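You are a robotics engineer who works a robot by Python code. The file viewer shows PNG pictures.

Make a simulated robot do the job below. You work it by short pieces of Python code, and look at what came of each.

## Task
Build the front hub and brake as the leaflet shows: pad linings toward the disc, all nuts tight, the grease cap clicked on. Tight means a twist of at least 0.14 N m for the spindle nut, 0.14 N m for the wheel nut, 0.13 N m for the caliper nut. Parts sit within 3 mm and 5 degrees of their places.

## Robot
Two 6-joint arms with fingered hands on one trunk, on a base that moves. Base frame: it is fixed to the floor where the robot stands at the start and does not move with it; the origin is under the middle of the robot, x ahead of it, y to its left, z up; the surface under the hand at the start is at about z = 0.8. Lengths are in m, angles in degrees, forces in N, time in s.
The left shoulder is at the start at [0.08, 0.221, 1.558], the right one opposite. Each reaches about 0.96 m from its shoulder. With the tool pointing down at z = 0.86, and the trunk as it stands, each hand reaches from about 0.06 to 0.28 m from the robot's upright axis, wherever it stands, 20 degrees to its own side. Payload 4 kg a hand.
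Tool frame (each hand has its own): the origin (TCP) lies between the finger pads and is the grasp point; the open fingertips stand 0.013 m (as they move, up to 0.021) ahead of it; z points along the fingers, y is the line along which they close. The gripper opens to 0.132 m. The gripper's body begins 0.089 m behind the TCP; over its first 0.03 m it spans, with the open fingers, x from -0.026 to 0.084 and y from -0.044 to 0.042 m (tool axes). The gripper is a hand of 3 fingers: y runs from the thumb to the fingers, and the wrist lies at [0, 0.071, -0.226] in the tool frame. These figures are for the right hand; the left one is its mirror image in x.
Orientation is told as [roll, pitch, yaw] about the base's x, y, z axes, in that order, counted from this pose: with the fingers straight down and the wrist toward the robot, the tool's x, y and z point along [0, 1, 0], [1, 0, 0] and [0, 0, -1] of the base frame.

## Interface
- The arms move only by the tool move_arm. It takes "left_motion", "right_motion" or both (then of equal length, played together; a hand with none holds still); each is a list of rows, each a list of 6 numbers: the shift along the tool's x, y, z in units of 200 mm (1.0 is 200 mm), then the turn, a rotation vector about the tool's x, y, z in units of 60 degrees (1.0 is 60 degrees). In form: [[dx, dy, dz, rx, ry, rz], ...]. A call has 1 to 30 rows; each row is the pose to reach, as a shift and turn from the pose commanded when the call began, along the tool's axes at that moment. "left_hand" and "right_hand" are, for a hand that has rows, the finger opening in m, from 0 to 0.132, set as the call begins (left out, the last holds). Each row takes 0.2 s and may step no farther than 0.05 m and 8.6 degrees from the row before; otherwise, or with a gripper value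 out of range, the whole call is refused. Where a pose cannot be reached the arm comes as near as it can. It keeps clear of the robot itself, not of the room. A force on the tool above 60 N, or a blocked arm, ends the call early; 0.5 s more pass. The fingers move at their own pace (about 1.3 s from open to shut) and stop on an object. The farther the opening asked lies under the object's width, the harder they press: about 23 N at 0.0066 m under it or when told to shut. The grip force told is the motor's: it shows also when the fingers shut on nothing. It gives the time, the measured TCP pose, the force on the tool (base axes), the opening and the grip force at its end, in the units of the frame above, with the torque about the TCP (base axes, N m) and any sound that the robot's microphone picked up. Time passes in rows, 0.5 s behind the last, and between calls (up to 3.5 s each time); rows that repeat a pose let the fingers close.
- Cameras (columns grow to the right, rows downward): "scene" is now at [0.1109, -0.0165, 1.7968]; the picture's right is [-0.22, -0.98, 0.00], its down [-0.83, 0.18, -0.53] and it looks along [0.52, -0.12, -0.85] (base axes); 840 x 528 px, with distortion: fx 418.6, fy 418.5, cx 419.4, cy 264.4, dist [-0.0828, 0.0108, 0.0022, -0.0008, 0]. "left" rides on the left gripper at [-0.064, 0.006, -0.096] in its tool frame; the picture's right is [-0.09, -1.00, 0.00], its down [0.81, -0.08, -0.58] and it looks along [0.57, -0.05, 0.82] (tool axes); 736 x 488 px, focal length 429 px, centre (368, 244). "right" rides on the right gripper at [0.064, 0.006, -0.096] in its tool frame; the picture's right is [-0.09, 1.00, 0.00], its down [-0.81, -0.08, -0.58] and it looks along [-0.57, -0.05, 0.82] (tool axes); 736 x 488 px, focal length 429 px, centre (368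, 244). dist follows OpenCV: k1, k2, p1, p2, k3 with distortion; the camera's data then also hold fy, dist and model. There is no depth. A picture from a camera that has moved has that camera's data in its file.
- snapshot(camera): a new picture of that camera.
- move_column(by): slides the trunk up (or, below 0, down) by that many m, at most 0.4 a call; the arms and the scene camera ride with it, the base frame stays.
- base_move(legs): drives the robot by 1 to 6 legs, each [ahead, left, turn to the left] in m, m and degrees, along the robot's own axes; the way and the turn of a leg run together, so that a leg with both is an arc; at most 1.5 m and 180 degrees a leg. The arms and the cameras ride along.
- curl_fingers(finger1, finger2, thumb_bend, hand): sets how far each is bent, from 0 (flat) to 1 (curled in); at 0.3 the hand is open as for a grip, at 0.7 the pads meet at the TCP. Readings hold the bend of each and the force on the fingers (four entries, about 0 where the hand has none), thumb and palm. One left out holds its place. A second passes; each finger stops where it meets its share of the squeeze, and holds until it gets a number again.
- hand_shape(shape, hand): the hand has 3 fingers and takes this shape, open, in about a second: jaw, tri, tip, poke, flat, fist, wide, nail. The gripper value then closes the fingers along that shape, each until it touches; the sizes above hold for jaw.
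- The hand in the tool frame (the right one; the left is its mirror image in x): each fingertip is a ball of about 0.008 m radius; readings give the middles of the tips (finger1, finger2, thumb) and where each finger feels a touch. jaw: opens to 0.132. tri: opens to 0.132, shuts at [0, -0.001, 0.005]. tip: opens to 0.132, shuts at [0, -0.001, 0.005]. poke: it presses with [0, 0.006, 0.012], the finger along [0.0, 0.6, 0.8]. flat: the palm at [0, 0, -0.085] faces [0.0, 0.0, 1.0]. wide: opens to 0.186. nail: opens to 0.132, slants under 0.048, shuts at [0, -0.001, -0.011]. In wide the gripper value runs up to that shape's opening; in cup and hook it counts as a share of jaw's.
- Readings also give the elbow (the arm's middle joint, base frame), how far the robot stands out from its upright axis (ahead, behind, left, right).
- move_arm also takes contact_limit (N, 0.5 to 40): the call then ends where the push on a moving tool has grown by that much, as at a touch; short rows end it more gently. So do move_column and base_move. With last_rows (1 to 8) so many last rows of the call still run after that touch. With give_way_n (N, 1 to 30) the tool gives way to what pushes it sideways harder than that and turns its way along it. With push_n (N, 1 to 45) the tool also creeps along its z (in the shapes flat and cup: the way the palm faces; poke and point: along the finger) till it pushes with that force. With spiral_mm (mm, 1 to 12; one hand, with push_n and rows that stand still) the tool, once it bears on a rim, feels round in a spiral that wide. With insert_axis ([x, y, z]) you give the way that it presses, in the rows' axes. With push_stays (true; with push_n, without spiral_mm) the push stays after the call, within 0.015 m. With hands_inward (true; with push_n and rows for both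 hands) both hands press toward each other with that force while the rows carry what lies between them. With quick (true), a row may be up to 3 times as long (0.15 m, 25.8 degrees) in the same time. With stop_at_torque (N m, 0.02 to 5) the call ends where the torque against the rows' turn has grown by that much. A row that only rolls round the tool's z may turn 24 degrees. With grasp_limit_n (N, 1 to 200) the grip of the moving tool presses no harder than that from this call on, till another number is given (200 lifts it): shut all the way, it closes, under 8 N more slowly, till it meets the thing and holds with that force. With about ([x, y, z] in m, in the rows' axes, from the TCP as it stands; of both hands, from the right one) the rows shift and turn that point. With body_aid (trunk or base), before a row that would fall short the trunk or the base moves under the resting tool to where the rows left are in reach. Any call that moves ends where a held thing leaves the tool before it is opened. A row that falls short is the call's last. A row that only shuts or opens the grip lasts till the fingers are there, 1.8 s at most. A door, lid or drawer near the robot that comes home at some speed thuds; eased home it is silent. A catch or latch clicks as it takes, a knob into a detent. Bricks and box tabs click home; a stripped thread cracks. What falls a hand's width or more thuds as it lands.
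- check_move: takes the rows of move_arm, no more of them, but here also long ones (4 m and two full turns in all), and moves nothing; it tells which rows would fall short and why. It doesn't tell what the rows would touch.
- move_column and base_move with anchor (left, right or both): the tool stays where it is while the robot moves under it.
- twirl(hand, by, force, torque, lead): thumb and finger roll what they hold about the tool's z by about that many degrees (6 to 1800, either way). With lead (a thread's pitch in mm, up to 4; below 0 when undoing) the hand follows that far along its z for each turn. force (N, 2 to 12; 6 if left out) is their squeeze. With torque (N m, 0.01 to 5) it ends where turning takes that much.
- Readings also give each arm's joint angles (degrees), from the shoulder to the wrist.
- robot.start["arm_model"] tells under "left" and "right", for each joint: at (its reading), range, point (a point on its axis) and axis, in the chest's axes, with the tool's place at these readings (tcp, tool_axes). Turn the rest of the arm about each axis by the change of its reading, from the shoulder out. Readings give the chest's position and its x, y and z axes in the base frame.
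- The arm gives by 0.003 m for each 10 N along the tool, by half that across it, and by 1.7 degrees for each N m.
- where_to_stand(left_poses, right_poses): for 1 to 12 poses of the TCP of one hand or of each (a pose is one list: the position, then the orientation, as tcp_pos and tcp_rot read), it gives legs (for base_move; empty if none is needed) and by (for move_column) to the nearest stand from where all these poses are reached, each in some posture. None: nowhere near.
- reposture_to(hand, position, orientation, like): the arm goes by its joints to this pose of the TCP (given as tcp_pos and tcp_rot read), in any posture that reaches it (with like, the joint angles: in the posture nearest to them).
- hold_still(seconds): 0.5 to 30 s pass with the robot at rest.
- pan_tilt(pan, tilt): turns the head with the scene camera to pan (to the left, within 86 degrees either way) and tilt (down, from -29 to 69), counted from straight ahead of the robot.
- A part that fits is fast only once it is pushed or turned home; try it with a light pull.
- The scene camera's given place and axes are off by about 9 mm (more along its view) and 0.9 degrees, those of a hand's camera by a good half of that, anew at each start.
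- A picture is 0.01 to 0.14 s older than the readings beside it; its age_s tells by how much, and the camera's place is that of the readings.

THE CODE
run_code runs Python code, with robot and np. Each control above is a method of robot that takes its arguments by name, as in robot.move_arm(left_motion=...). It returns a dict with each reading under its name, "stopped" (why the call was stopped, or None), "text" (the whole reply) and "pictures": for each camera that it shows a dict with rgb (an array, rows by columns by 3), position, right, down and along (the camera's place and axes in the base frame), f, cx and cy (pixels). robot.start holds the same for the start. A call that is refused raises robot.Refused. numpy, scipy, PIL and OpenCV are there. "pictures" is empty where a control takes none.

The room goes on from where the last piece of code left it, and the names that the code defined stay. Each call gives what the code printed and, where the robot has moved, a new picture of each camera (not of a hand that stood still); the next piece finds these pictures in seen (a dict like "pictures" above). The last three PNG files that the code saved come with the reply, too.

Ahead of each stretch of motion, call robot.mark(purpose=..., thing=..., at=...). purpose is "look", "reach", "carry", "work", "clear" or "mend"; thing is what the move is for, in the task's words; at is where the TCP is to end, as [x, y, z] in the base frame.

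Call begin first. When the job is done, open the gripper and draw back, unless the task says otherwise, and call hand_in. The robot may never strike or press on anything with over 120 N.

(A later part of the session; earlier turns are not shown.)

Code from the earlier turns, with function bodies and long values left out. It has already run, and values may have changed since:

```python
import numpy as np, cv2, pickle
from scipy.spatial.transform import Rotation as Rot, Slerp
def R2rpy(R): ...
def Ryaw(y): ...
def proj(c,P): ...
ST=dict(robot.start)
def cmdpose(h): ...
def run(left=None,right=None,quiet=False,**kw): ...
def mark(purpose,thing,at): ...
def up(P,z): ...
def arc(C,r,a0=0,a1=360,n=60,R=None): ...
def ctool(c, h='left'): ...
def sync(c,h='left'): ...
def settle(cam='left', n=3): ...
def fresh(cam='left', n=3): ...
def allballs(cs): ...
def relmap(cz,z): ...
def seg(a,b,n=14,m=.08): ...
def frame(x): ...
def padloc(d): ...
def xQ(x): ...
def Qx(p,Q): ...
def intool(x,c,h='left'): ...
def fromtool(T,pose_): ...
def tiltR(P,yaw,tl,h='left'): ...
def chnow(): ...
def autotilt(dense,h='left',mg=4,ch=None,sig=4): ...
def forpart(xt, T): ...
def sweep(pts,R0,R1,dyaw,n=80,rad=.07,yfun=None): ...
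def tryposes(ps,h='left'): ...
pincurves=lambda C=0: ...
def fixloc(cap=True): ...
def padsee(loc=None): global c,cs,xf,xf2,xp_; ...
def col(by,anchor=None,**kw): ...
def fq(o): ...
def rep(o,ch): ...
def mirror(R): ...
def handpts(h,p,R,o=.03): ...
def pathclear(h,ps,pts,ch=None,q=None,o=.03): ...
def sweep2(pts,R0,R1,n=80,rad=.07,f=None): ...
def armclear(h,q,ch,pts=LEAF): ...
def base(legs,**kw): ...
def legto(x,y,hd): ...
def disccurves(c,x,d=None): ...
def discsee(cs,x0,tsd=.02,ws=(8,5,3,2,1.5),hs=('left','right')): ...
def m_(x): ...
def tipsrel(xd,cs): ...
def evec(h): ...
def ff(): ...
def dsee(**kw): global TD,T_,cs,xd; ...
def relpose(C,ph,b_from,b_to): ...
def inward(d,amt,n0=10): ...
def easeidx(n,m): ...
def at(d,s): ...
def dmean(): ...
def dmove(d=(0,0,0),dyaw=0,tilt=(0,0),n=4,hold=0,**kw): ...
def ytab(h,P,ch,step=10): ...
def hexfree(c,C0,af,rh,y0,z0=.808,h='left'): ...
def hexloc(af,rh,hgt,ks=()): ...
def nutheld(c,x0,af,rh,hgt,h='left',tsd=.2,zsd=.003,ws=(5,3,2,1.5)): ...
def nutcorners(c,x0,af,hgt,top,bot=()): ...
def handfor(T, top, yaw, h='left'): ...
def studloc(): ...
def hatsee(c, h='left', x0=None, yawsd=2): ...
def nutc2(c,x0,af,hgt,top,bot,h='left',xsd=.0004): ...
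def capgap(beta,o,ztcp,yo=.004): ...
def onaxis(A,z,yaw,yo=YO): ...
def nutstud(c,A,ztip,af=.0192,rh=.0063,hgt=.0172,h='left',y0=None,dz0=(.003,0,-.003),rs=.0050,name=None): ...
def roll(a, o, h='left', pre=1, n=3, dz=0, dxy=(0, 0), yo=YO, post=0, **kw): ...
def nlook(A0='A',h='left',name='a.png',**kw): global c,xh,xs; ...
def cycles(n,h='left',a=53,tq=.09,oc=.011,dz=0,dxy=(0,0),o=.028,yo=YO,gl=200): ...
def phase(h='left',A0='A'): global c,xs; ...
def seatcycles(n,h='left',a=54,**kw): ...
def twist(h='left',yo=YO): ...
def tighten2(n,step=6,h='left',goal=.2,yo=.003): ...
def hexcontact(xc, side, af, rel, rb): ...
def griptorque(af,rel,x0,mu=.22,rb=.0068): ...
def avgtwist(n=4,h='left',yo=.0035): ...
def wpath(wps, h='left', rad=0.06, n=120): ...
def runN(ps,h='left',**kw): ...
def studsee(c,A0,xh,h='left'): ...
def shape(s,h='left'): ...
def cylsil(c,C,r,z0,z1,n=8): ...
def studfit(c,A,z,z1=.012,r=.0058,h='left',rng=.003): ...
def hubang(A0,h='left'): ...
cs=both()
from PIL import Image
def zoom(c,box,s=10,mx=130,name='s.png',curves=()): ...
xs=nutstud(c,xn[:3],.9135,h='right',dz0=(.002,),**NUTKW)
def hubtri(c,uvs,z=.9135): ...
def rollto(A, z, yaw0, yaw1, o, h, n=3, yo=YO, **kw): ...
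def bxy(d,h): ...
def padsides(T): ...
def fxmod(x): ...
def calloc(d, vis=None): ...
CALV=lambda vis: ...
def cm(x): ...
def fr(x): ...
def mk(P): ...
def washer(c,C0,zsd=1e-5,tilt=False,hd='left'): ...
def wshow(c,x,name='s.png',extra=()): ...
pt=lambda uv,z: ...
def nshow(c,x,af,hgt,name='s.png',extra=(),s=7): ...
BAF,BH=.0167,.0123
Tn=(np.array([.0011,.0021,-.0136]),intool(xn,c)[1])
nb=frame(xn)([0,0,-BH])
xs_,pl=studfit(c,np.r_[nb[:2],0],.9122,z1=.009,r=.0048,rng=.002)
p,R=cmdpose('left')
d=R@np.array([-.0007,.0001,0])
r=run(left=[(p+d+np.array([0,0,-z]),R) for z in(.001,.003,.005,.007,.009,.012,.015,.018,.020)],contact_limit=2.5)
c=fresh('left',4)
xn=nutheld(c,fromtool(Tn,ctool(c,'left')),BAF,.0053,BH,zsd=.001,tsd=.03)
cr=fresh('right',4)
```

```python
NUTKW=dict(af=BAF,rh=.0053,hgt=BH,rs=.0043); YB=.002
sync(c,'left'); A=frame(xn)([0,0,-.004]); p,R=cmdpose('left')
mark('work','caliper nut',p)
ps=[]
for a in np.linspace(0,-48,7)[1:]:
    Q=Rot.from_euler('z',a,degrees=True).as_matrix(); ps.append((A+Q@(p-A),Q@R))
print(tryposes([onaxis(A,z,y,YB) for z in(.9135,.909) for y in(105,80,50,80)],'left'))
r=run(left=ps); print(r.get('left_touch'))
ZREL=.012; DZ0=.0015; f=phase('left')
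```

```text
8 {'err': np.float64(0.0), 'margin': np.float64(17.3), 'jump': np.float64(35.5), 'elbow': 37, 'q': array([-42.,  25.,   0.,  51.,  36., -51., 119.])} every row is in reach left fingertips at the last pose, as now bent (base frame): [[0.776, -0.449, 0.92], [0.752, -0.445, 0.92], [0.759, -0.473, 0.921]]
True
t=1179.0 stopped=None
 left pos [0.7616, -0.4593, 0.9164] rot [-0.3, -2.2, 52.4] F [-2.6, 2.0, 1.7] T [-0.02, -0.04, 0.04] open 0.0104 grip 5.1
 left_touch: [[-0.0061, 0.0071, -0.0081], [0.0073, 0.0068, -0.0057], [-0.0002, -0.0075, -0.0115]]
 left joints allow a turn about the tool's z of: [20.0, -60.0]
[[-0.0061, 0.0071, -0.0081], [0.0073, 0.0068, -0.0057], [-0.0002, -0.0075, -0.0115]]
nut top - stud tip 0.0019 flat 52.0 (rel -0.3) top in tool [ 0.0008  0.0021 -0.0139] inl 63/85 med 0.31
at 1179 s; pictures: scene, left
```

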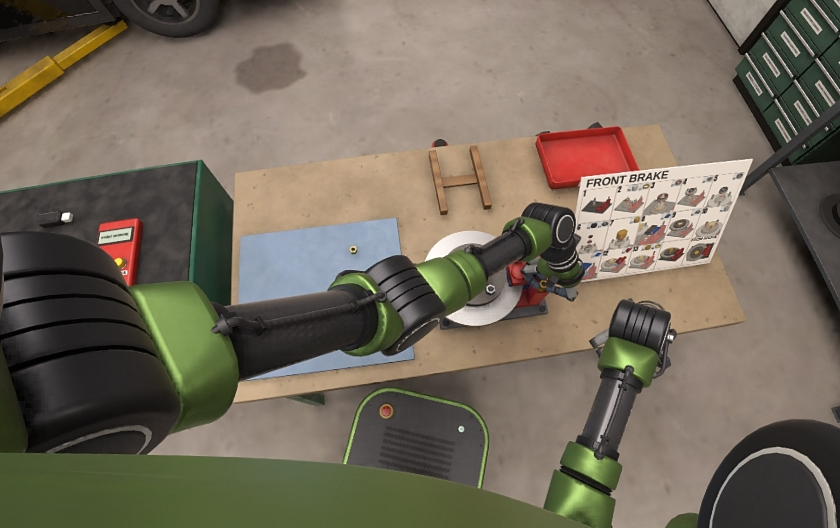

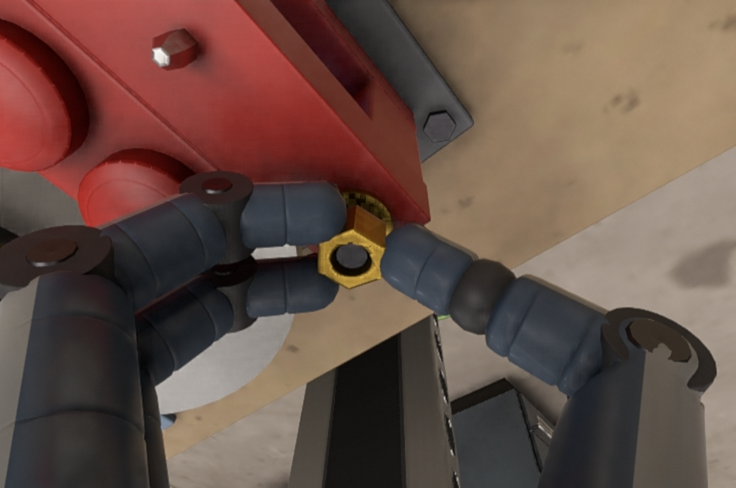

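```python
Bb=allballs({'left':c}); p,R=ctool(c,'left')
Bt=np.c_[(Bb[:,:3]-p)@R,Bb[:,3]]; sel=(np.linalg.norm(Bt[:,:3],axis=1)<.12); print(np.round(Bt[sel],4))
am=robot.start['arm_model']; print(am.keys(), am['left'].keys() if hasattr(am['left'],'keys') else type(am['left']))
cr=fresh('right',4); zoom(cr,(400,380,600,488),5,mx=220,name='b.png')
```

```text
[[-0.012   0.0122 -0.0108  0.0087]
 [-0.012   0.0154 -0.0116  0.0089]
 [-0.012   0.0187 -0.0125  0.0091]
 [-0.012   0.0219 -0.0133  0.0094]
 [-0.012   0.0252 -0.0142  0.0096]
 [-0.012   0.0284 -0.015   0.0098]
 [-0.012   0.0284 -0.015   0.0098]
 [-0.012   0.0313 -0.0214  0.01  ]
 [-0.012   0.0341 -0.0278  0.0103]
 [-0.012   0.0369 -0.0342  0.0105]
 [-0.012   0.0397 -0.0406  0.0108]
 [-0.012   0.0425 -0.047   0.011 ]
 [-0.012   0.0425 -0.047   0.011 ]
 [-0.012   0.0407 -0.0539  0.011 ]
 [-0.012   0.039  -0.0607  0.011 ]
 [-0.012   0.0372 -0.0676  0.011 ]
 [-0.012   0.0354 -0.0744  0.011 ]
 [-0.012   0.0336 -0.0813  0.011 ]
 [-0.012   0.0318 -0.0881  0.011 ]
 [-0.012   0.03   -0.095   0.011 ]
 [ 0.012   0.0113 -0.0109  0.0087]
 [ 0.012   0.0146 -0.0117  0.0089]
 [ 0.012   0.0179 -0.0125  0.0091]
 [ 0.012   0.0211 -0.0134  0.0094]
 [ 0.012   0.0244 -0.0142  0.0096]
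 [ 0.012   0.0277 -0.015   0.0098]
 [ 0.012   0.0277 -0.015   0.0098]
 [ 0.012   0.0306 -0.0214  0.01  ]
 [ 0.012   0.0335 -0.0278  0.0103]
 [ 0.012   0.0364 -0.0342  0.0105]
 [ 0.012   0.0393 -0.0406  0.0108]
 [ 0.012   0.0422 -0.047   0.011 ]
 [ 0.012   0.0422 -0.047   0.011 ]
 [ 0.012   0.0405 -0.0539  0.011 ]
 [ 0.012   0.0387 -0.0607  0.011 ]
 [ 0.012   0.037  -0.0676  0.011 ]
 [ 0.012   0.0352 -0.0744  0.011 ]
 [ 0.012   0.0335 -0.0813  0.011 ]
 [ 0.012   0.0317 -0.0881  0.011 ]
 [ 0.012   0.03   -0.095   0.011 ]
 [ 0.     -0.0136 -0.0122  0.0087]
 [ 0.     -0.016  -0.0128  0.0089]
 [ 0.     -0.0184 -0.0133  0.0091]
 [-0.     -0.0208 -0.0139  0.0094]
 [-0.     -0.0232 -0.0144  0.0096]
 [-0.     -0.0256 -0.015   0.0098]
 [-0.     -0.0256 -0.015   0.0098]
 [-0.     -0.0294 -0.021   0.01  ]
 [ 0.     -0.0332 -0.027   0.0103]
 [-0.     -0.037  -0.033   0.0105]
 [ 0.     -0.0408 -0.039   0.0108]
 [ 0.     -0.0446 -0.045   0.011 ]
 [ 0.     -0.0446 -0.045   0.011 ]
 [-0.     -0.0425 -0.0521  0.011 ]
 [-0.     -0.0404 -0.0593  0.011 ]
 [ 0.     -0.0383 -0.0664  0.011 ]
 [-0.     -0.0363 -0.0736  0.011 ]
 [ 0.     -0.0342 -0.0807  0.011 ]
 [-0.     -0.0321 -0.0879  0.011 ]
 [-0.     -0.03   -0.095   0.011 ]]
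dict_keys(['left', 'right']) dict_keys(['at', 'range', 'point', 'axis', 'slides', 'tcp', 'tool_axes'])
at 1179 s; pictures: b.png
```

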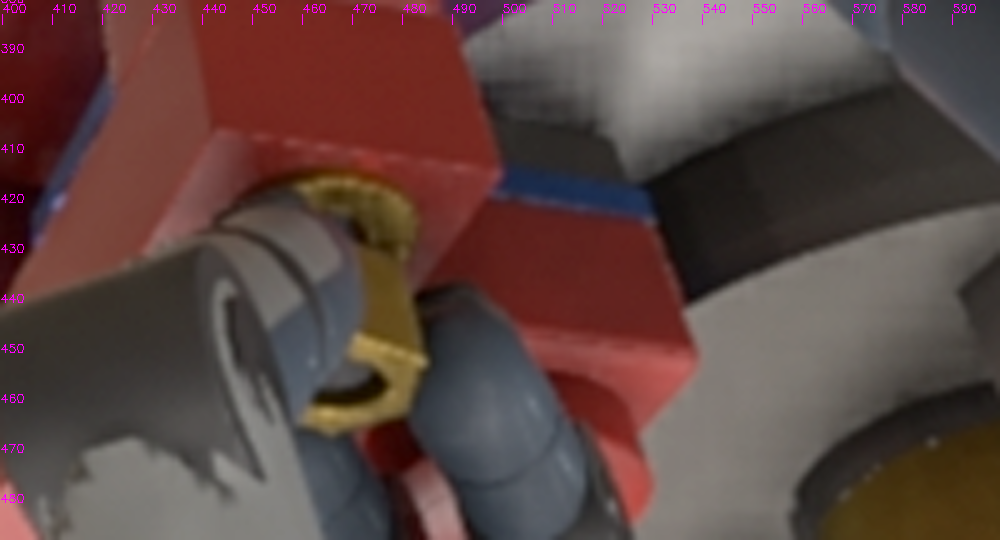

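```python
sync(c,'left'); A=np.r_[xs[:2],0]+Ryaw(52.3)@np.array([0,0,0])
r=rollto(A,.9135,52,107,.023,'left',yo=YB)
r=roll(55,.0065,'left',pre=1,grasp_limit_n=200,stop_at_torque=.09,yo=YB); print(r.get('left_touch'))
ZREL=.014; f=phase('left')
r=cycles(2,'left',a=55,oc=.0065,dz=.00015,o=.023,yo=YB); f=phase('left')
Image.fromarray(c['rgb'].astype('uint8')).save('r.png')
```

```text
t=1181.0 [0.7635, -0.4589, 0.9147] [0.1, -0.2, 106.6] [1.1, -0.3, 0.5] 0.0234 None
t=1183.0 [0.7605, -0.4589, 0.9149] yaw 51.8 F [2.4, -3.1, -0.4] Tz 0.028 o 0.0108 g 15.2  
[[-0.007, 0.0055, -0.0063], [0.0076, 0.0084, -0.0065], [0.001, -0.0066, -0.0135]]
nut top - stud tip 0.0017 flat 56.9 (rel 5.0) top in tool [-0.0001  0.0019 -0.0157] inl 58/83 med 0.38
t=1185.1 [0.7634, -0.4588, 0.9143] yaw 106.7 F [-1.2, -0.1, -0.2] Tz 0.038 o 0.0237 g 0.0  
t=1187.1 [0.7621, -0.4581, 0.9131] yaw 51.8 F [1.7, -3.0, 0.1] Tz 0.036 o 0.0109 g 17.0  
t=1189.2 [0.763, -0.458, 0.9137] yaw 106.7 F [0.2, 0.6, -0.3] Tz 0.011 o 0.0244 g 0.1  
t=1191.2 [0.7619, -0.4586, 0.914] yaw 51.7 F [2.9, -4.1, -0.2] Tz 0.040 o 0.0111 g 16.1  
nut top - stud tip 0.0013 flat 3.1 (rel 11.3) top in tool [-0.0001  0.0016 -0.0153] inl 54/77 med 0.30
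at 1191 s; pictures: scene, r.png
```

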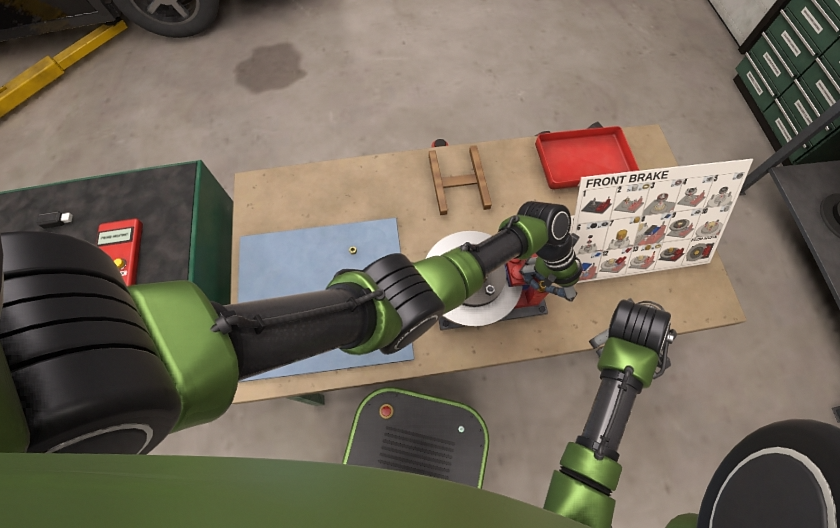

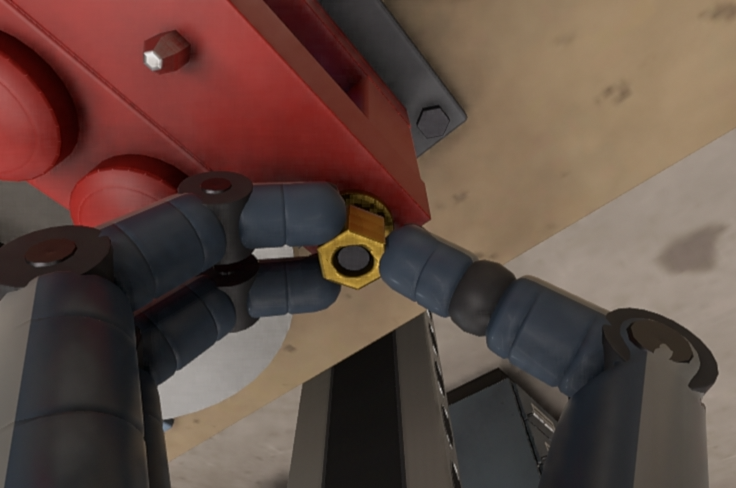

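```python
r=cycles(9,'left',a=55,oc=.0065,dz=.00025,o=.023,yo=YB,dxy=(-.0006,0))
DZ0=-.0007; ZREL=.016; f=phase('left'); print(ST.get('left_touch'))
Image.fromarray(c['rgb'].astype('uint8')).save('r.png')
cr=fresh('right',4); zoom(cr,(410,390,530,488),8,mx=220,name='b.png')
```

```text
t=1194.1 [0.7647, -0.46, 0.9137] yaw 106.5 F [-0.5, 0.0, 0.5] Tz -0.001 o 0.0227 g 0.0  
t=1196.2 [0.7611, -0.4607, 0.9122] yaw 51.7 F [2.3, -5.5, 0.0] Tz 0.000 o 0.0097 g 12.7  
t=1199.3 [0.7632, -0.4578, 0.9129] yaw 106.5 F [0.4, -0.3, 0.1] Tz -0.029 o 0.0233 g 0.0  
t=1201.4 [0.7618, -0.4593, 0.9121] yaw 51.7 F [2.6, -4.0, -0.2] Tz 0.049 o 0.0102 g 13.5  
t=1204.4 [0.7631, -0.4576, 0.9138] yaw 106.7 F [-0.4, -0.2, -0.4] Tz -0.001 o 0.0236 g 0.0  
t=1206.6 [0.7638, -0.4586, 0.9139] yaw 51.7 F [3.7, -2.0, -0.6] Tz 0.038 o 0.0117 g 19.7  
t=1209.5 [0.7612, -0.4589, 0.9147] yaw 106.6 F [0.2, -0.7, 0.3] Tz -0.000 o 0.0225 g 0.1  
t=1211.6 [0.7614, -0.459, 0.9127] yaw 51.4 F [3.1, -5.1, 0.1] Tz 0.001 o 0.0122 g 20.0  
t=1214.5 [0.7637, -0.4596, 0.9137] yaw 106.6 F [0.3, 0.3, -0.2] Tz 0.031 o 0.0223 g 0.1  
t=1216.5 [0.7619, -0.4584, 0.913] yaw 51.8 F [3.2, -3.0, 0.4] Tz 0.019 o 0.0116 g 18.6  
t=1219.0 [0.7634, -0.4598, 0.9124] yaw 106.6 F [-0.1, -0.4, -0.9] Tz -0.010 o 0.0231 g 0.0  
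t=1221.1 [0.7615, -0.4601, 0.911] yaw 51.7 F [1.4, -4.0, 0.3] Tz 0.017 o 0.0104 g 14.3  
t=1223.7 [0.7645, -0.4594, 0.913] yaw 106.5 F [0.3, 0.0, 0.8] Tz 0.021 o 0.0239 g 0.1  
t=1225.8 [0.7619, -0.4606, 0.9126] yaw 51.2 F [5.5, -3.3, -0.6] Tz 0.003 o 0.0112 g 16.8  
t=1228.6 [0.7627, -0.4591, 0.9122] yaw 106.7 F [-0.6, -0.2, -0.3] Tz -0.011 o 0.0225 g 0.1  
t=1230.5 [0.763, -0.4603, 0.9128] yaw 51.9 F [1.7, -4.9, 0.1] Tz 0.039 o 0.0108 g 17.0  
t=1233.2 [0.7643, -0.4588, 0.9112] yaw 106.8 F [-0.5, 0.1, -0.5] Tz 0.009 o 0.0231 g 0.1  
t=1235.2 [0.7627, -0.4586, 0.911] yaw 51.9 F [4.3, -3.0, 0.6] Tz 0.020 o 0.0105 g 14.7  
nut top - stud tip -0.0015 flat 11.1 (rel 19.4) top in tool [ 0.0021  0.0019 -0.0145] inl 59/84 med 0.25
[[-0.0073, 0.0064, -0.0053], [0.0083, 0.0082, -0.0085], [0.0024, -0.0082, -0.0127]]
at 1235 s; pictures: scene, r.png, b.png
```

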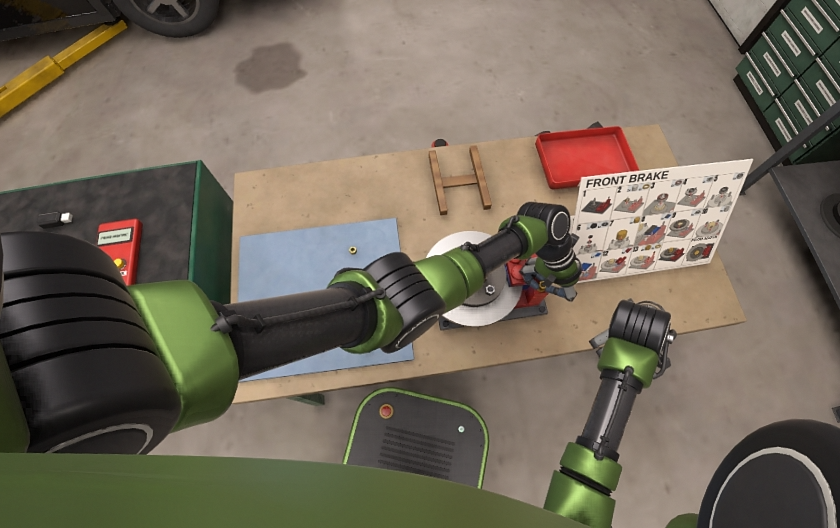

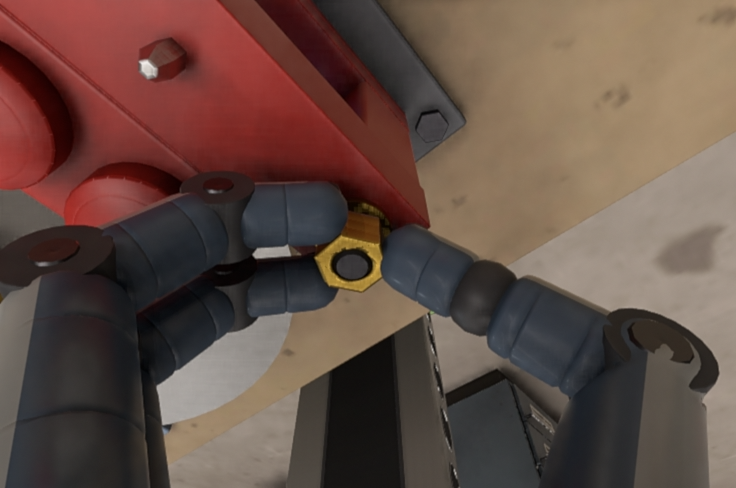

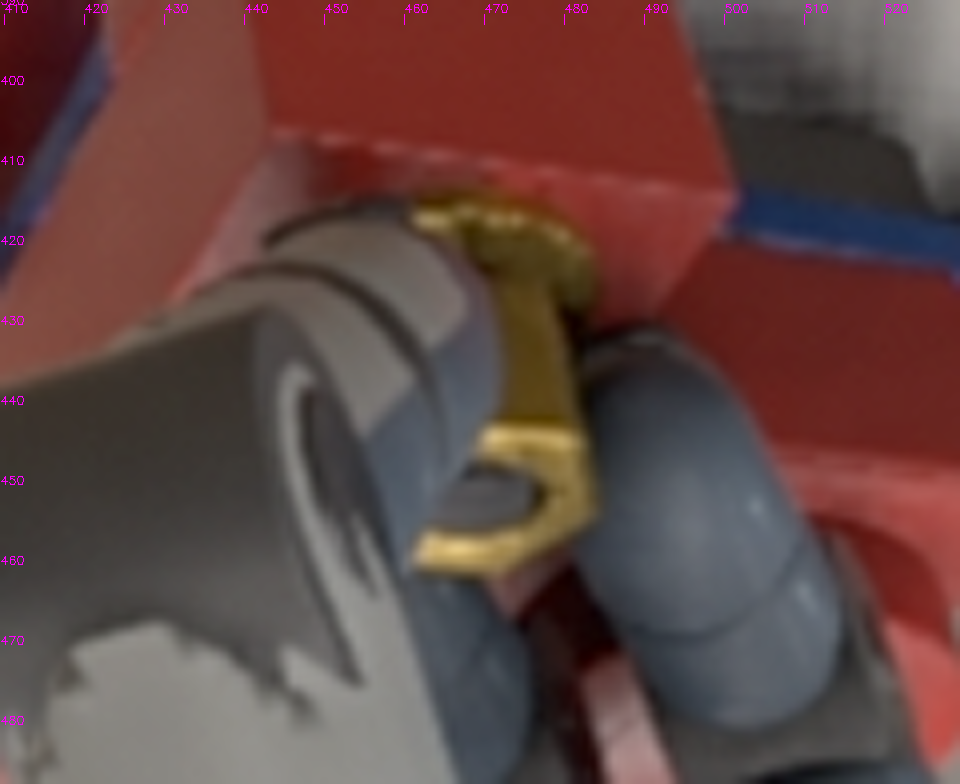

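```python
DZ0=-.0015; ZREL=.0165
r=seatcycles(6,'left',a=55,oc=.0065,dz=.00012,o=.023,yo=YB)
Image.fromarray(c['rgb'].astype('uint8')).save('r.png')
cr=fresh('right',4); zoom(cr,(410,390,530,488),8,mx=220,name='b.png')
```

```text
nut top - stud tip -0.0015 flat 11.1 (rel 19.4) top in tool [ 0.0016  0.0019 -0.015 ] inl 62/85 med 0.32
t=1238.3 [0.7633, -0.4582, 0.9125] yaw 106.6 F [-0.3, -0.7, -0.7] Tz -0.021 o 0.0235 g 0.0  
t=1240.3 [0.7621, -0.4591, 0.9122] yaw 51.7 F [3.8, -4.6, 0.5] Tz 0.022 o 0.0118 g 21.6  
nut top - stud tip -0.0018 flat 14.0 (rel 22.4) top in tool [ 0.0009  0.0017 -0.0147] inl 56/86 med 0.49
   nut lagged the hand by -2
t=1243.2 [0.7627, -0.4599, 0.9116] yaw 106.5 F [0.2, 0.1, 0.0] Tz -0.020 o 0.0225 g 0.0  
t=1245.2 [0.763, -0.4609, 0.9119] yaw 51.7 F [3.7, -3.6, -0.6] Tz 0.060 o 0.0114 g 18.3  
nut top - stud tip -0.0016 flat 20.8 (rel 29.0) top in tool [ 0.0003  0.0024 -0.0149] inl 53/78 med 0.37
   nut lagged the hand by 2
t=1248.1 [0.7634, -0.4594, 0.9122] yaw 106.8 F [0.5, -0.4, 0.3] Tz -0.039 o 0.0228 g 0.1  
t=1250.2 [0.7626, -0.4598, 0.912] yaw 51.5 F [5.2, -3.4, -0.5] Tz 0.022 o 0.0110 g 17.1  
nut top - stud tip -0.0019 flat 15.6 (rel 24.1) top in tool [ 0.0014  0.002  -0.0146] inl 60/86 med 0.42
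   nut lagged the hand by -10
at 1250 s; pictures: scene, r.png, b.png
```

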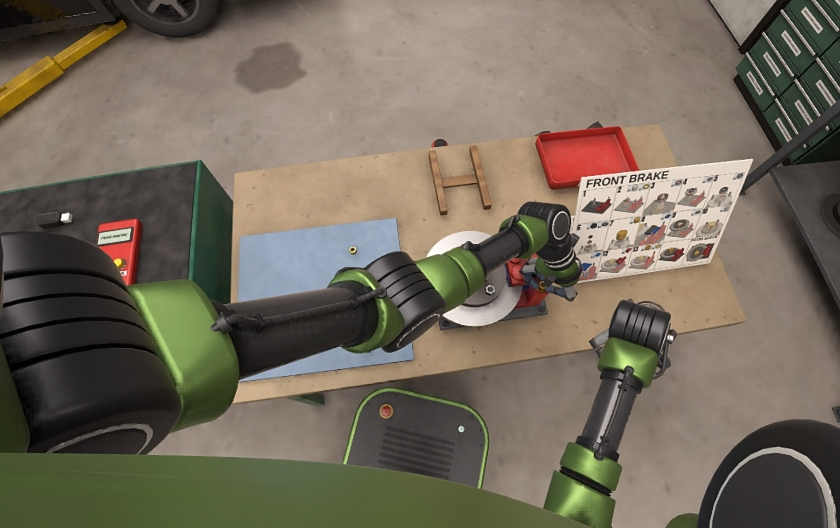

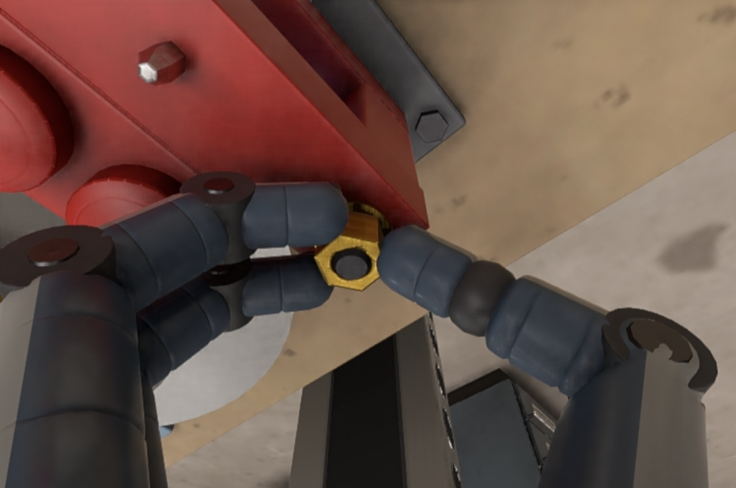

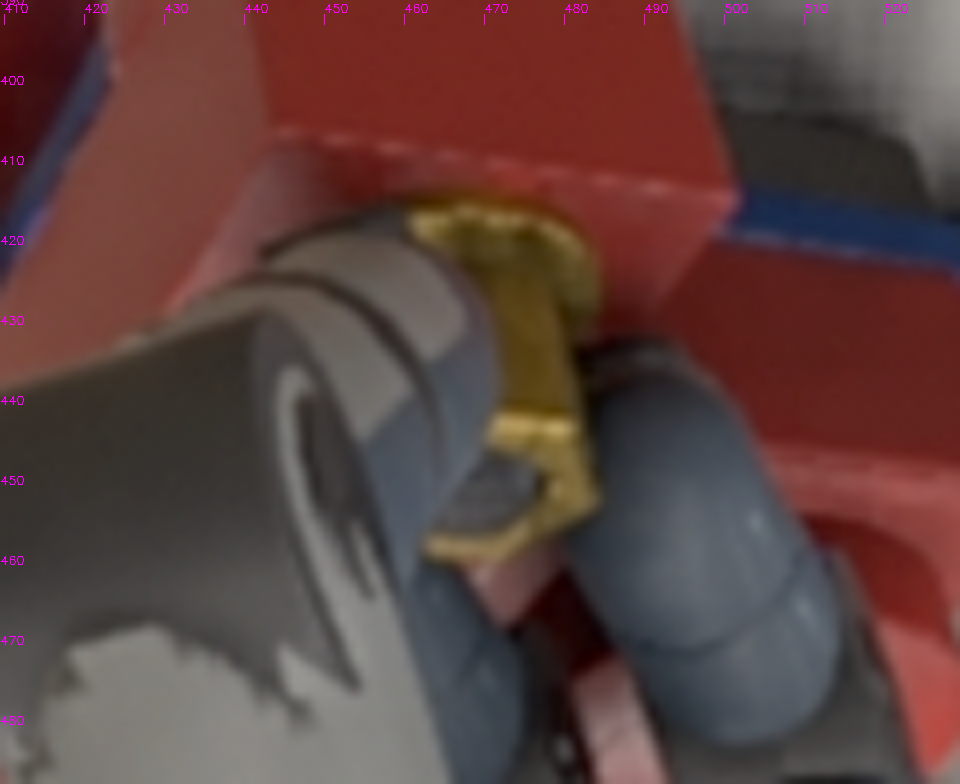

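```python
DZ0=-.0025
for i in range(6):
    r=cycles(1,'left',a=55,oc=.0065,dz=.00012,o=.023,yo=YB); f=phase('left')
    if r['stopped'] or abs(r['left_ft_torque'][2])>.085: break
Image.fromarray(c['rgb'].astype('uint8')).save('r.png')
cr=fresh('right',4); zoom(cr,(410,390,530,488),8,mx=220,name='b.png')
```

```text
t=1253.3 [0.7639, -0.4592, 0.9123] yaw 106.6 F [-0.5, 0.0, 0.0] Tz 0.009 o 0.0223 g 0.0  
t=1255.3 [0.7636, -0.4591, 0.9119] yaw 51.9 F [4.2, -4.7, 0.3] Tz 0.032 o 0.0110 g 17.8  
nut top - stud tip -0.0043 flat 6.1 (rel 14.3) top in tool [ 0.0005  0.003  -0.0123] inl 33/65 med 0.70
t=1258.2 [0.7645, -0.4591, 0.9116] yaw 106.8 F [-0.5, 0.5, 0.6] Tz 0.009 o 0.0228 g 0.0  
t=1260.3 [0.7623, -0.4601, 0.9117] yaw 51.7 F [1.7, -4.4, -0.4] Tz 0.008 o 0.0113 g 17.1  
nut top - stud tip -0.0022 flat 17.0 (rel 25.1) top in tool [ 0.0006  0.0018 -0.0143] inl 52/77 med 0.39
t=1262.7 [0.7643, -0.459, 0.9113] yaw 106.4 F [-0.6, -0.3, 0.6] Tz 0.019 o 0.0230 g 0.1  
t=1264.8 [0.7628, -0.4584, 0.9106] yaw 51.9 F [2.8, -4.3, 0.3] Tz 0.040 o 0.0116 g 20.8  
nut top - stud tip -0.0021 flat 14.5 (rel 22.7) top in tool [ 0.0005  0.0014 -0.0144] inl 54/84 med 0.45
t=1267.9 [0.7634, -0.459, 0.9112] yaw 106.7 F [-0.1, 0.0, 0.0] Tz -0.050 o 0.0230 g 0.0  
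t=1270.2 [0.7606, -0.4582, 0.9106] yaw 51.5 F [1.8, -3.1, 0.1] Tz 0.007 o 0.0109 g 17.7  
nut top - stud tip -0.0023 flat 13.0 (rel 21.3) top in tool [ 0.0004  0.002  -0.0142] inl 53/84 med 0.40
t=1272.2 [0.7626, -0.4595, 0.9118] yaw 106.7 F [0.4, 0.1, 0.3] Tz 0.011 o 0.0224 g 0.1  
t=1274.1 [0.7632, -0.4589, 0.9101] yaw 51.6 F [2.3, -3.4, -0.9] Tz -0.002 o 0.0101 g 15.4  
nut top - stud tip -0.0026 flat 14.8 (rel 23.1) top in tool [ 0.0011  0.002  -0.0139] inl 55/82 med 0.36
t=1276.5 [0.7643, -0.4586, 0.9107] yaw 106.6 F [0.5, 0.1, -0.1] Tz 0.011 o 0.0232 g 0.1  
t=1278.4 [0.7623, -0.4605, 0.9106] yaw 51.7 F [2.2, -2.9, 0.4] Tz 0.037 o 0.0112 g 18.4  
nut top - stud tip -0.0037 flat 11.2 (rel 19.6) top in tool [ 0.      0.0028 -0.0128] inl 39/61 med 0.45
at 1278 s; pictures: scene, r.png, b.png
```

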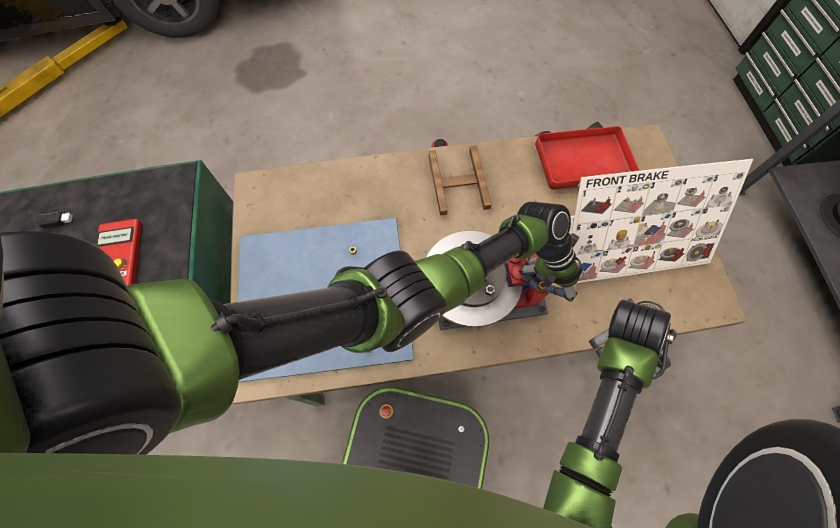

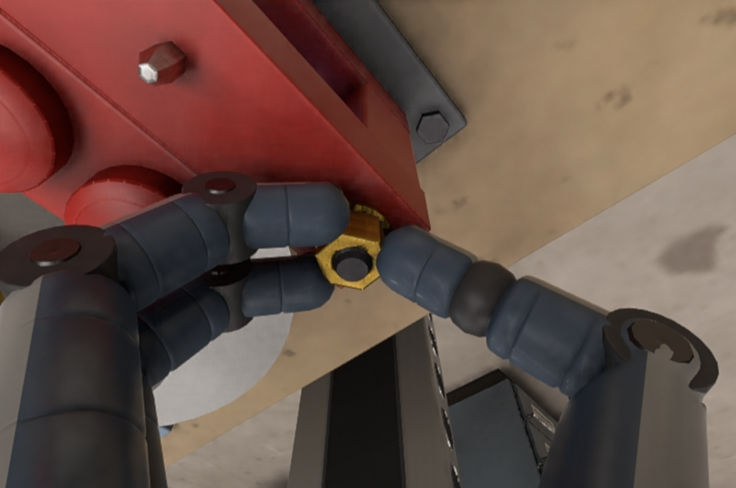

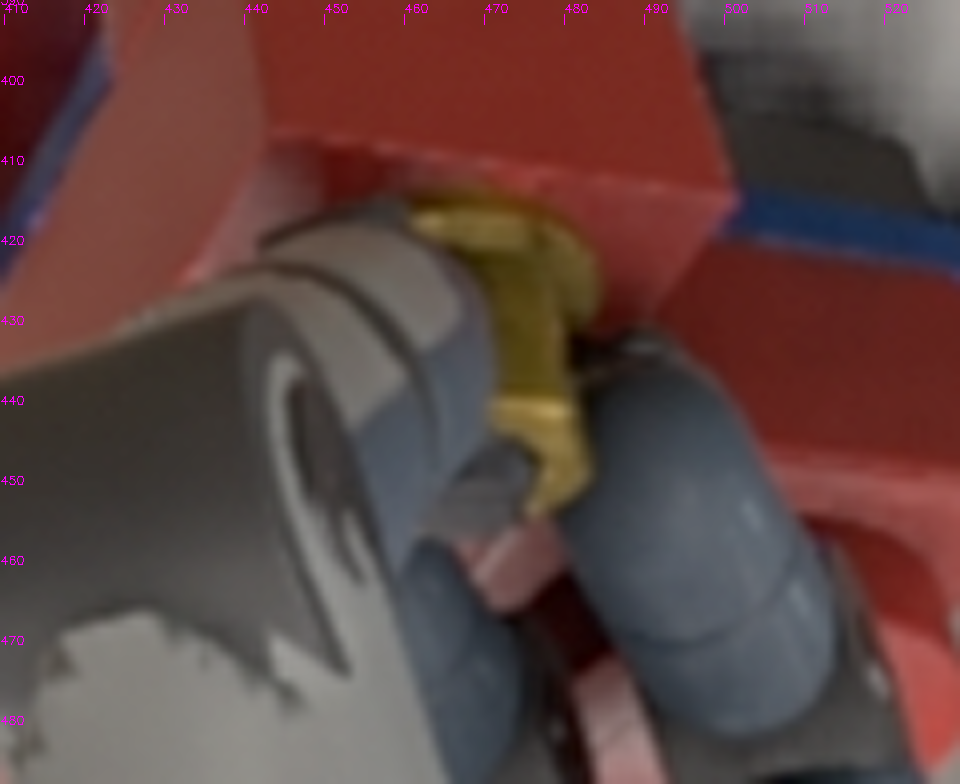

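```python
DZ0=-.003
def rtop(box=(410,390,530,488)):
    cr=fresh('right',3); zoom(cr,box,8,mx=220,name='b.png'); return cr
for i in range(4):
    r=cycles(1,'left',a=55,oc=.0065,dz=.0001,o=.023,yo=YB); f=phase('left')
    if r['stopped'] or abs(r['left_ft_torque'][2])>.085: break
Image.fromarray(c['rgb'].astype('uint8')).save('r.png'); cr=rtop(); print(ST.get('left_touch'))
```

```text
t=1280.9 [0.7626, -0.459, 0.91] yaw 106.8 F [-0.4, 0.6, 0.2] Tz -0.000 o 0.0234 g 0.1  
t=1283.0 [0.7629, -0.4594, 0.9114] yaw 51.4 F [3.8, -5.0, 0.3] Tz 0.062 o 0.0112 g 17.1  
nut top - stud tip -0.0034 flat 13.8 (rel 22.4) top in tool [-0.0004  0.003  -0.0131] inl 35/65 med 0.46
t=1285.9 [0.7633, -0.4589, 0.9093] yaw 106.6 F [-0.6, 0.5, -0.7] Tz -0.001 o 0.0232 g 0.1  
t=1288.0 [0.7639, -0.4598, 0.9108] yaw 51.7 F [3.8, -3.0, 0.3] Tz 0.010 o 0.0111 g 17.0  
nut top - stud tip -0.0047 flat 40.1 (rel -11.5) top in tool [ 0.0015  0.0016 -0.0118] inl 35/65 med 0.68
t=1290.8 [0.7642, -0.4598, 0.9113] yaw 106.5 F [0.1, -0.3, 0.9] Tz 0.000 o 0.0233 g 0.1  
t=1292.9 [0.7634, -0.4598, 0.9109] yaw 51.9 F [3.7, -5.3, 0.0] Tz 0.052 o 0.0113 g 19.5  
nut top - stud tip -0.0036 flat 14.9 (rel 23.0) top in tool [ 0.0011  0.0018 -0.0129] inl 57/84 med 0.43
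t=1295.8 [0.7648, -0.4588, 0.9098] yaw 106.7 F [0.7, -0.3, -0.3] Tz 0.011 o 0.0231 g 0.1  
t=1297.8 [0.7631, -0.4592, 0.9106] yaw 83.9 F [1.2, -2.0, 1.1] Tz 0.053 o 0.0120 g 20.4 stopped in row 3 (left hand): the torque grew by the amount asked; the 
nut top - stud tip -0.0037 flat 53.6 (rel 29.6) top in tool [ 0.0013  0.0017 -0.0128] inl 59/86 med 0.39
[[-0.0071, 0.0076, -0.0052], [0.0067, 0.0079, -0.0047], [0.0019, -0.0071, -0.0124]]
at 1298 s; pictures: scene, left, r.png, b.png
```

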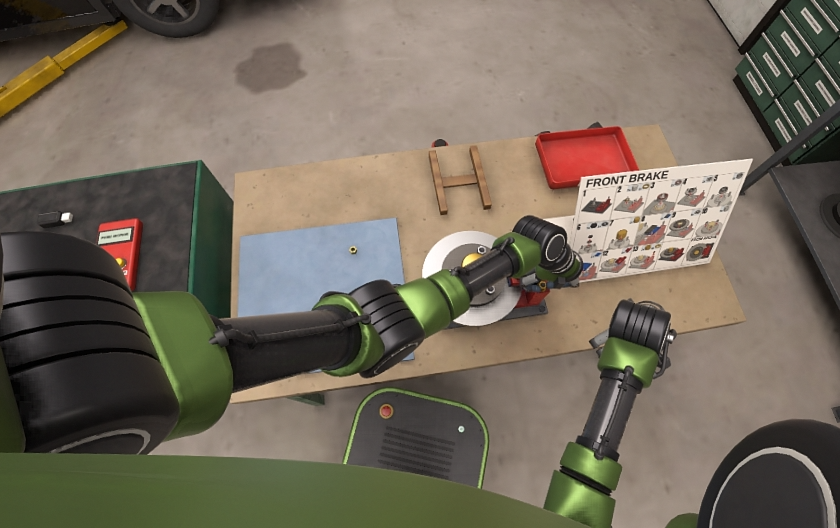

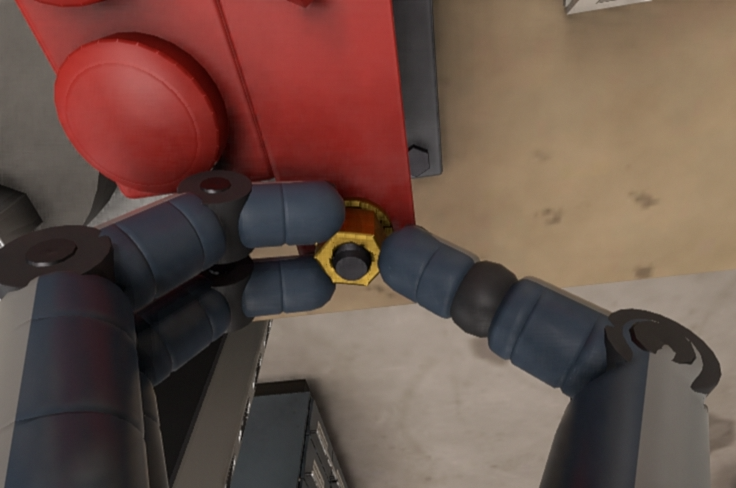

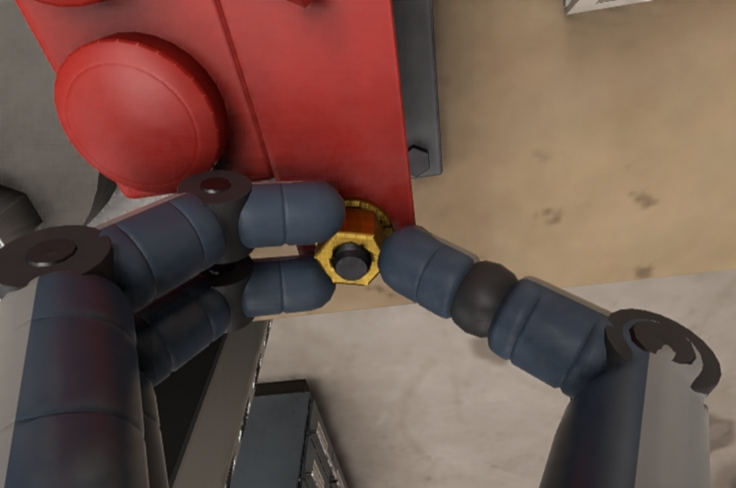

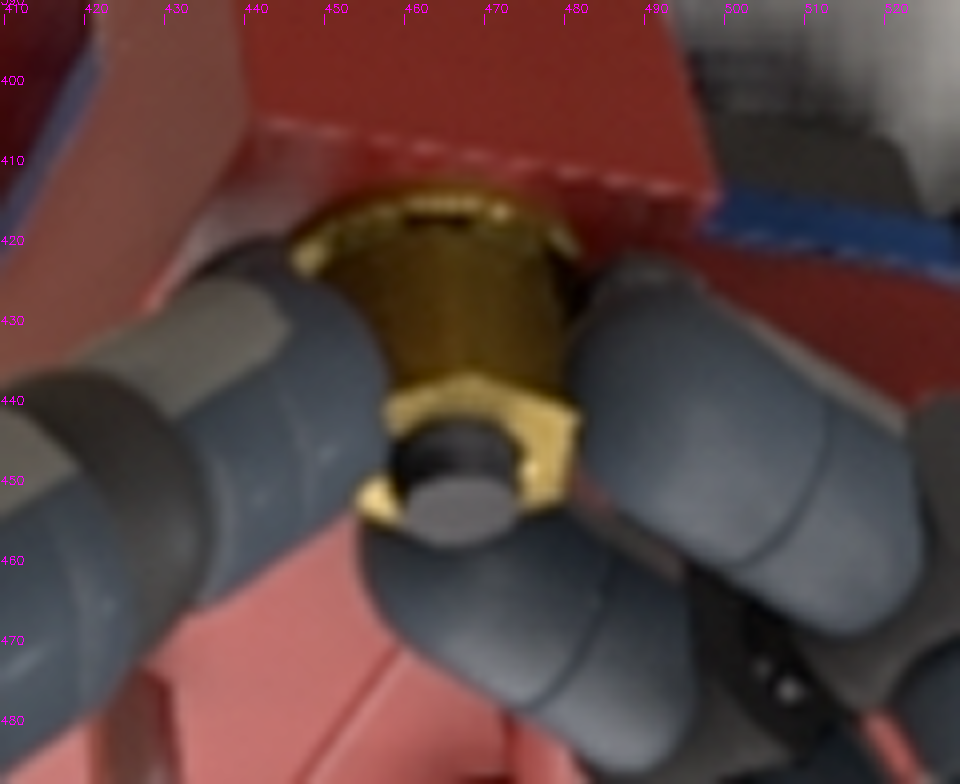

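```python
sync(c,'left'); A=np.r_[xs[:2],0]-Ryaw(100)@np.array([.0007,0,0])
r=rollto(A,.9092,83.9,107.5,.023,'left',n=2,yo=YB); DZ0=-.0037; ZREL=.018
f=phase('left')
r=roll(0,.003,'left',pre=2,n=1,yo=YB); print(ST.get('left_touch'))
def tight3(n,step=5,goal=.2,h='left',yo=YB):
    for i in range(n):
        r=roll(step,None,h,pre=0,n=2,post=1,yo=yo); t=twist(h,yo); f=phase(h); print('   twist %.3f'%t,ST.get(h+'_touch'))
        rel=(xs[3]-R2rpy(ctool(c,h)[1])[2]+30)%60-30
        if t>goal or r['stopped']: break
tight3(3)
```

```text
t=1299.6 [0.7638, -0.4601, 0.9091] [0.0, 0.4, 107.6] [0.2, 0.3, 0.1] 0.0234 None
nut top - stud tip -0.0027 flat 52.4 (rel 4.7) top in tool [-0.0004  0.0024 -0.0153] inl 72/103 med 0.39
t=1300.9 [0.7636, -0.4601, 0.9097] yaw 107.6 F [-0.2, -1.2, 0.3] Tz 0.019 o 0.0101 g 15.9  
[[-0.0075, 0.0069, -0.005], [0.0073, 0.0084, -0.0059], [0.001, -0.006, -0.013]]
t=1301.8 [0.7631, -0.4601, 0.91] yaw 102.9 F [-1.3, -1.2, -0.5] Tz 0.137 o 0.0094 g 22.5  
nut top - stud tip -0.0034 flat 53.6 (rel 10.6) top in tool [-0.0003  0.0023 -0.0146] inl 59/84 med 0.39
   twist 0.137 [[-0.0077, 0.008, -0.0042], [0.0065, 0.0079, -0.0055], [0.0009, -0.0071, -0.0135]]
t=1302.8 [0.7631, -0.4599, 0.9098] yaw 98.0 F [-1.8, 0.4, -0.3] Tz 0.167 o 0.0093 g 22.1  
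nut top - stud tip -0.0036 flat 49.8 (rel 11.7) top in tool [-0.0004  0.0024 -0.0145] inl 58/89 med 0.40
   twist 0.167 [[-0.0072, 0.0082, -0.0046], [0.0072, 0.007, -0.0048], [0.0009, -0.0068, -0.013]]
t=1303.6 [0.7629, -0.4599, 0.9097] yaw 92.9 F [-2.0, 0.4, 0.2] Tz 0.176 o 0.0093 g 21.6  
nut top - stud tip -0.0038 flat 50.6 (rel 17.7) top in tool [-0.0005  0.0024 -0.0142] inl 50/82 med 0.52
   twist 0.176 [[-0.0067, 0.0081, -0.0043], [0.007, 0.007, -0.0048], [0.0016, -0.0068, -0.0131]]
at 1304 s; pictures: scene, left
```

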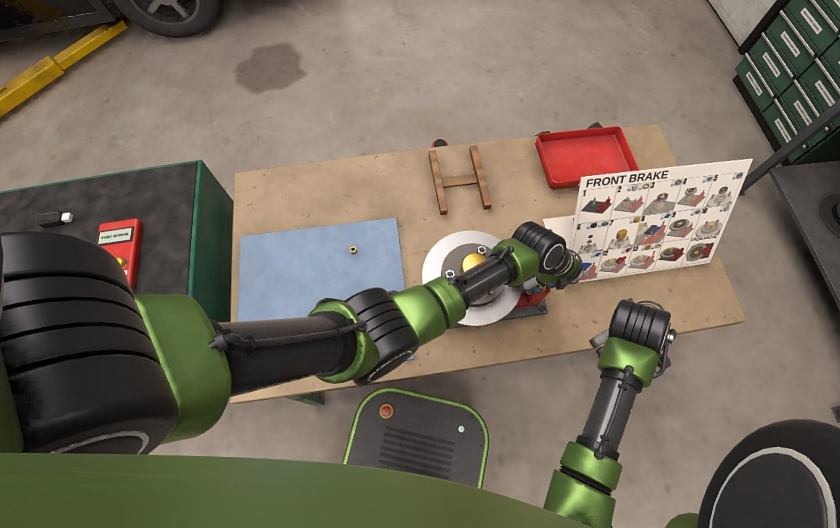

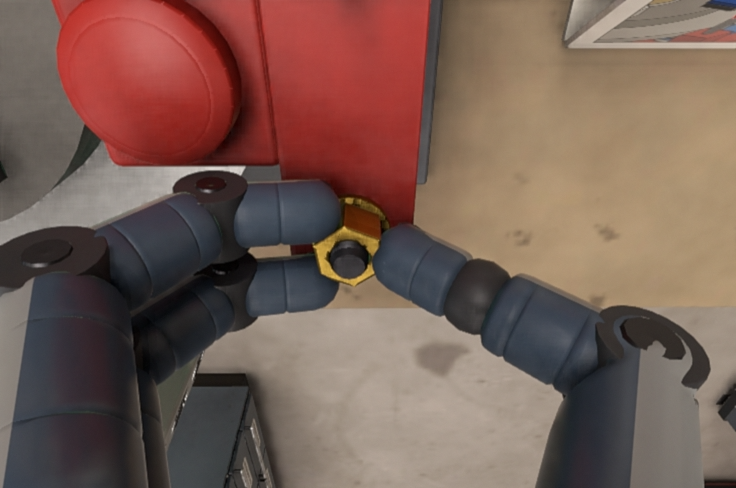

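```python
t=avgtwist(4,'left',YB)
c=fresh('left',4); nshow(c,np.r_[xs[:2],.9275+xs[2],0,0,xs[3]],BAF,BH); cr=rtop()
```

```text
[0.184 0.184 0.203 0.223] mean 0.198 [-3.52, 0.95, -0.31] [[-0.0069, 0.0084, -0.0036], [0.0064, 0.0072, -0.0045], [0.0004, -0.0067, -0.0135]]
at 1306 s; pictures: scene, s.png, b.png
```

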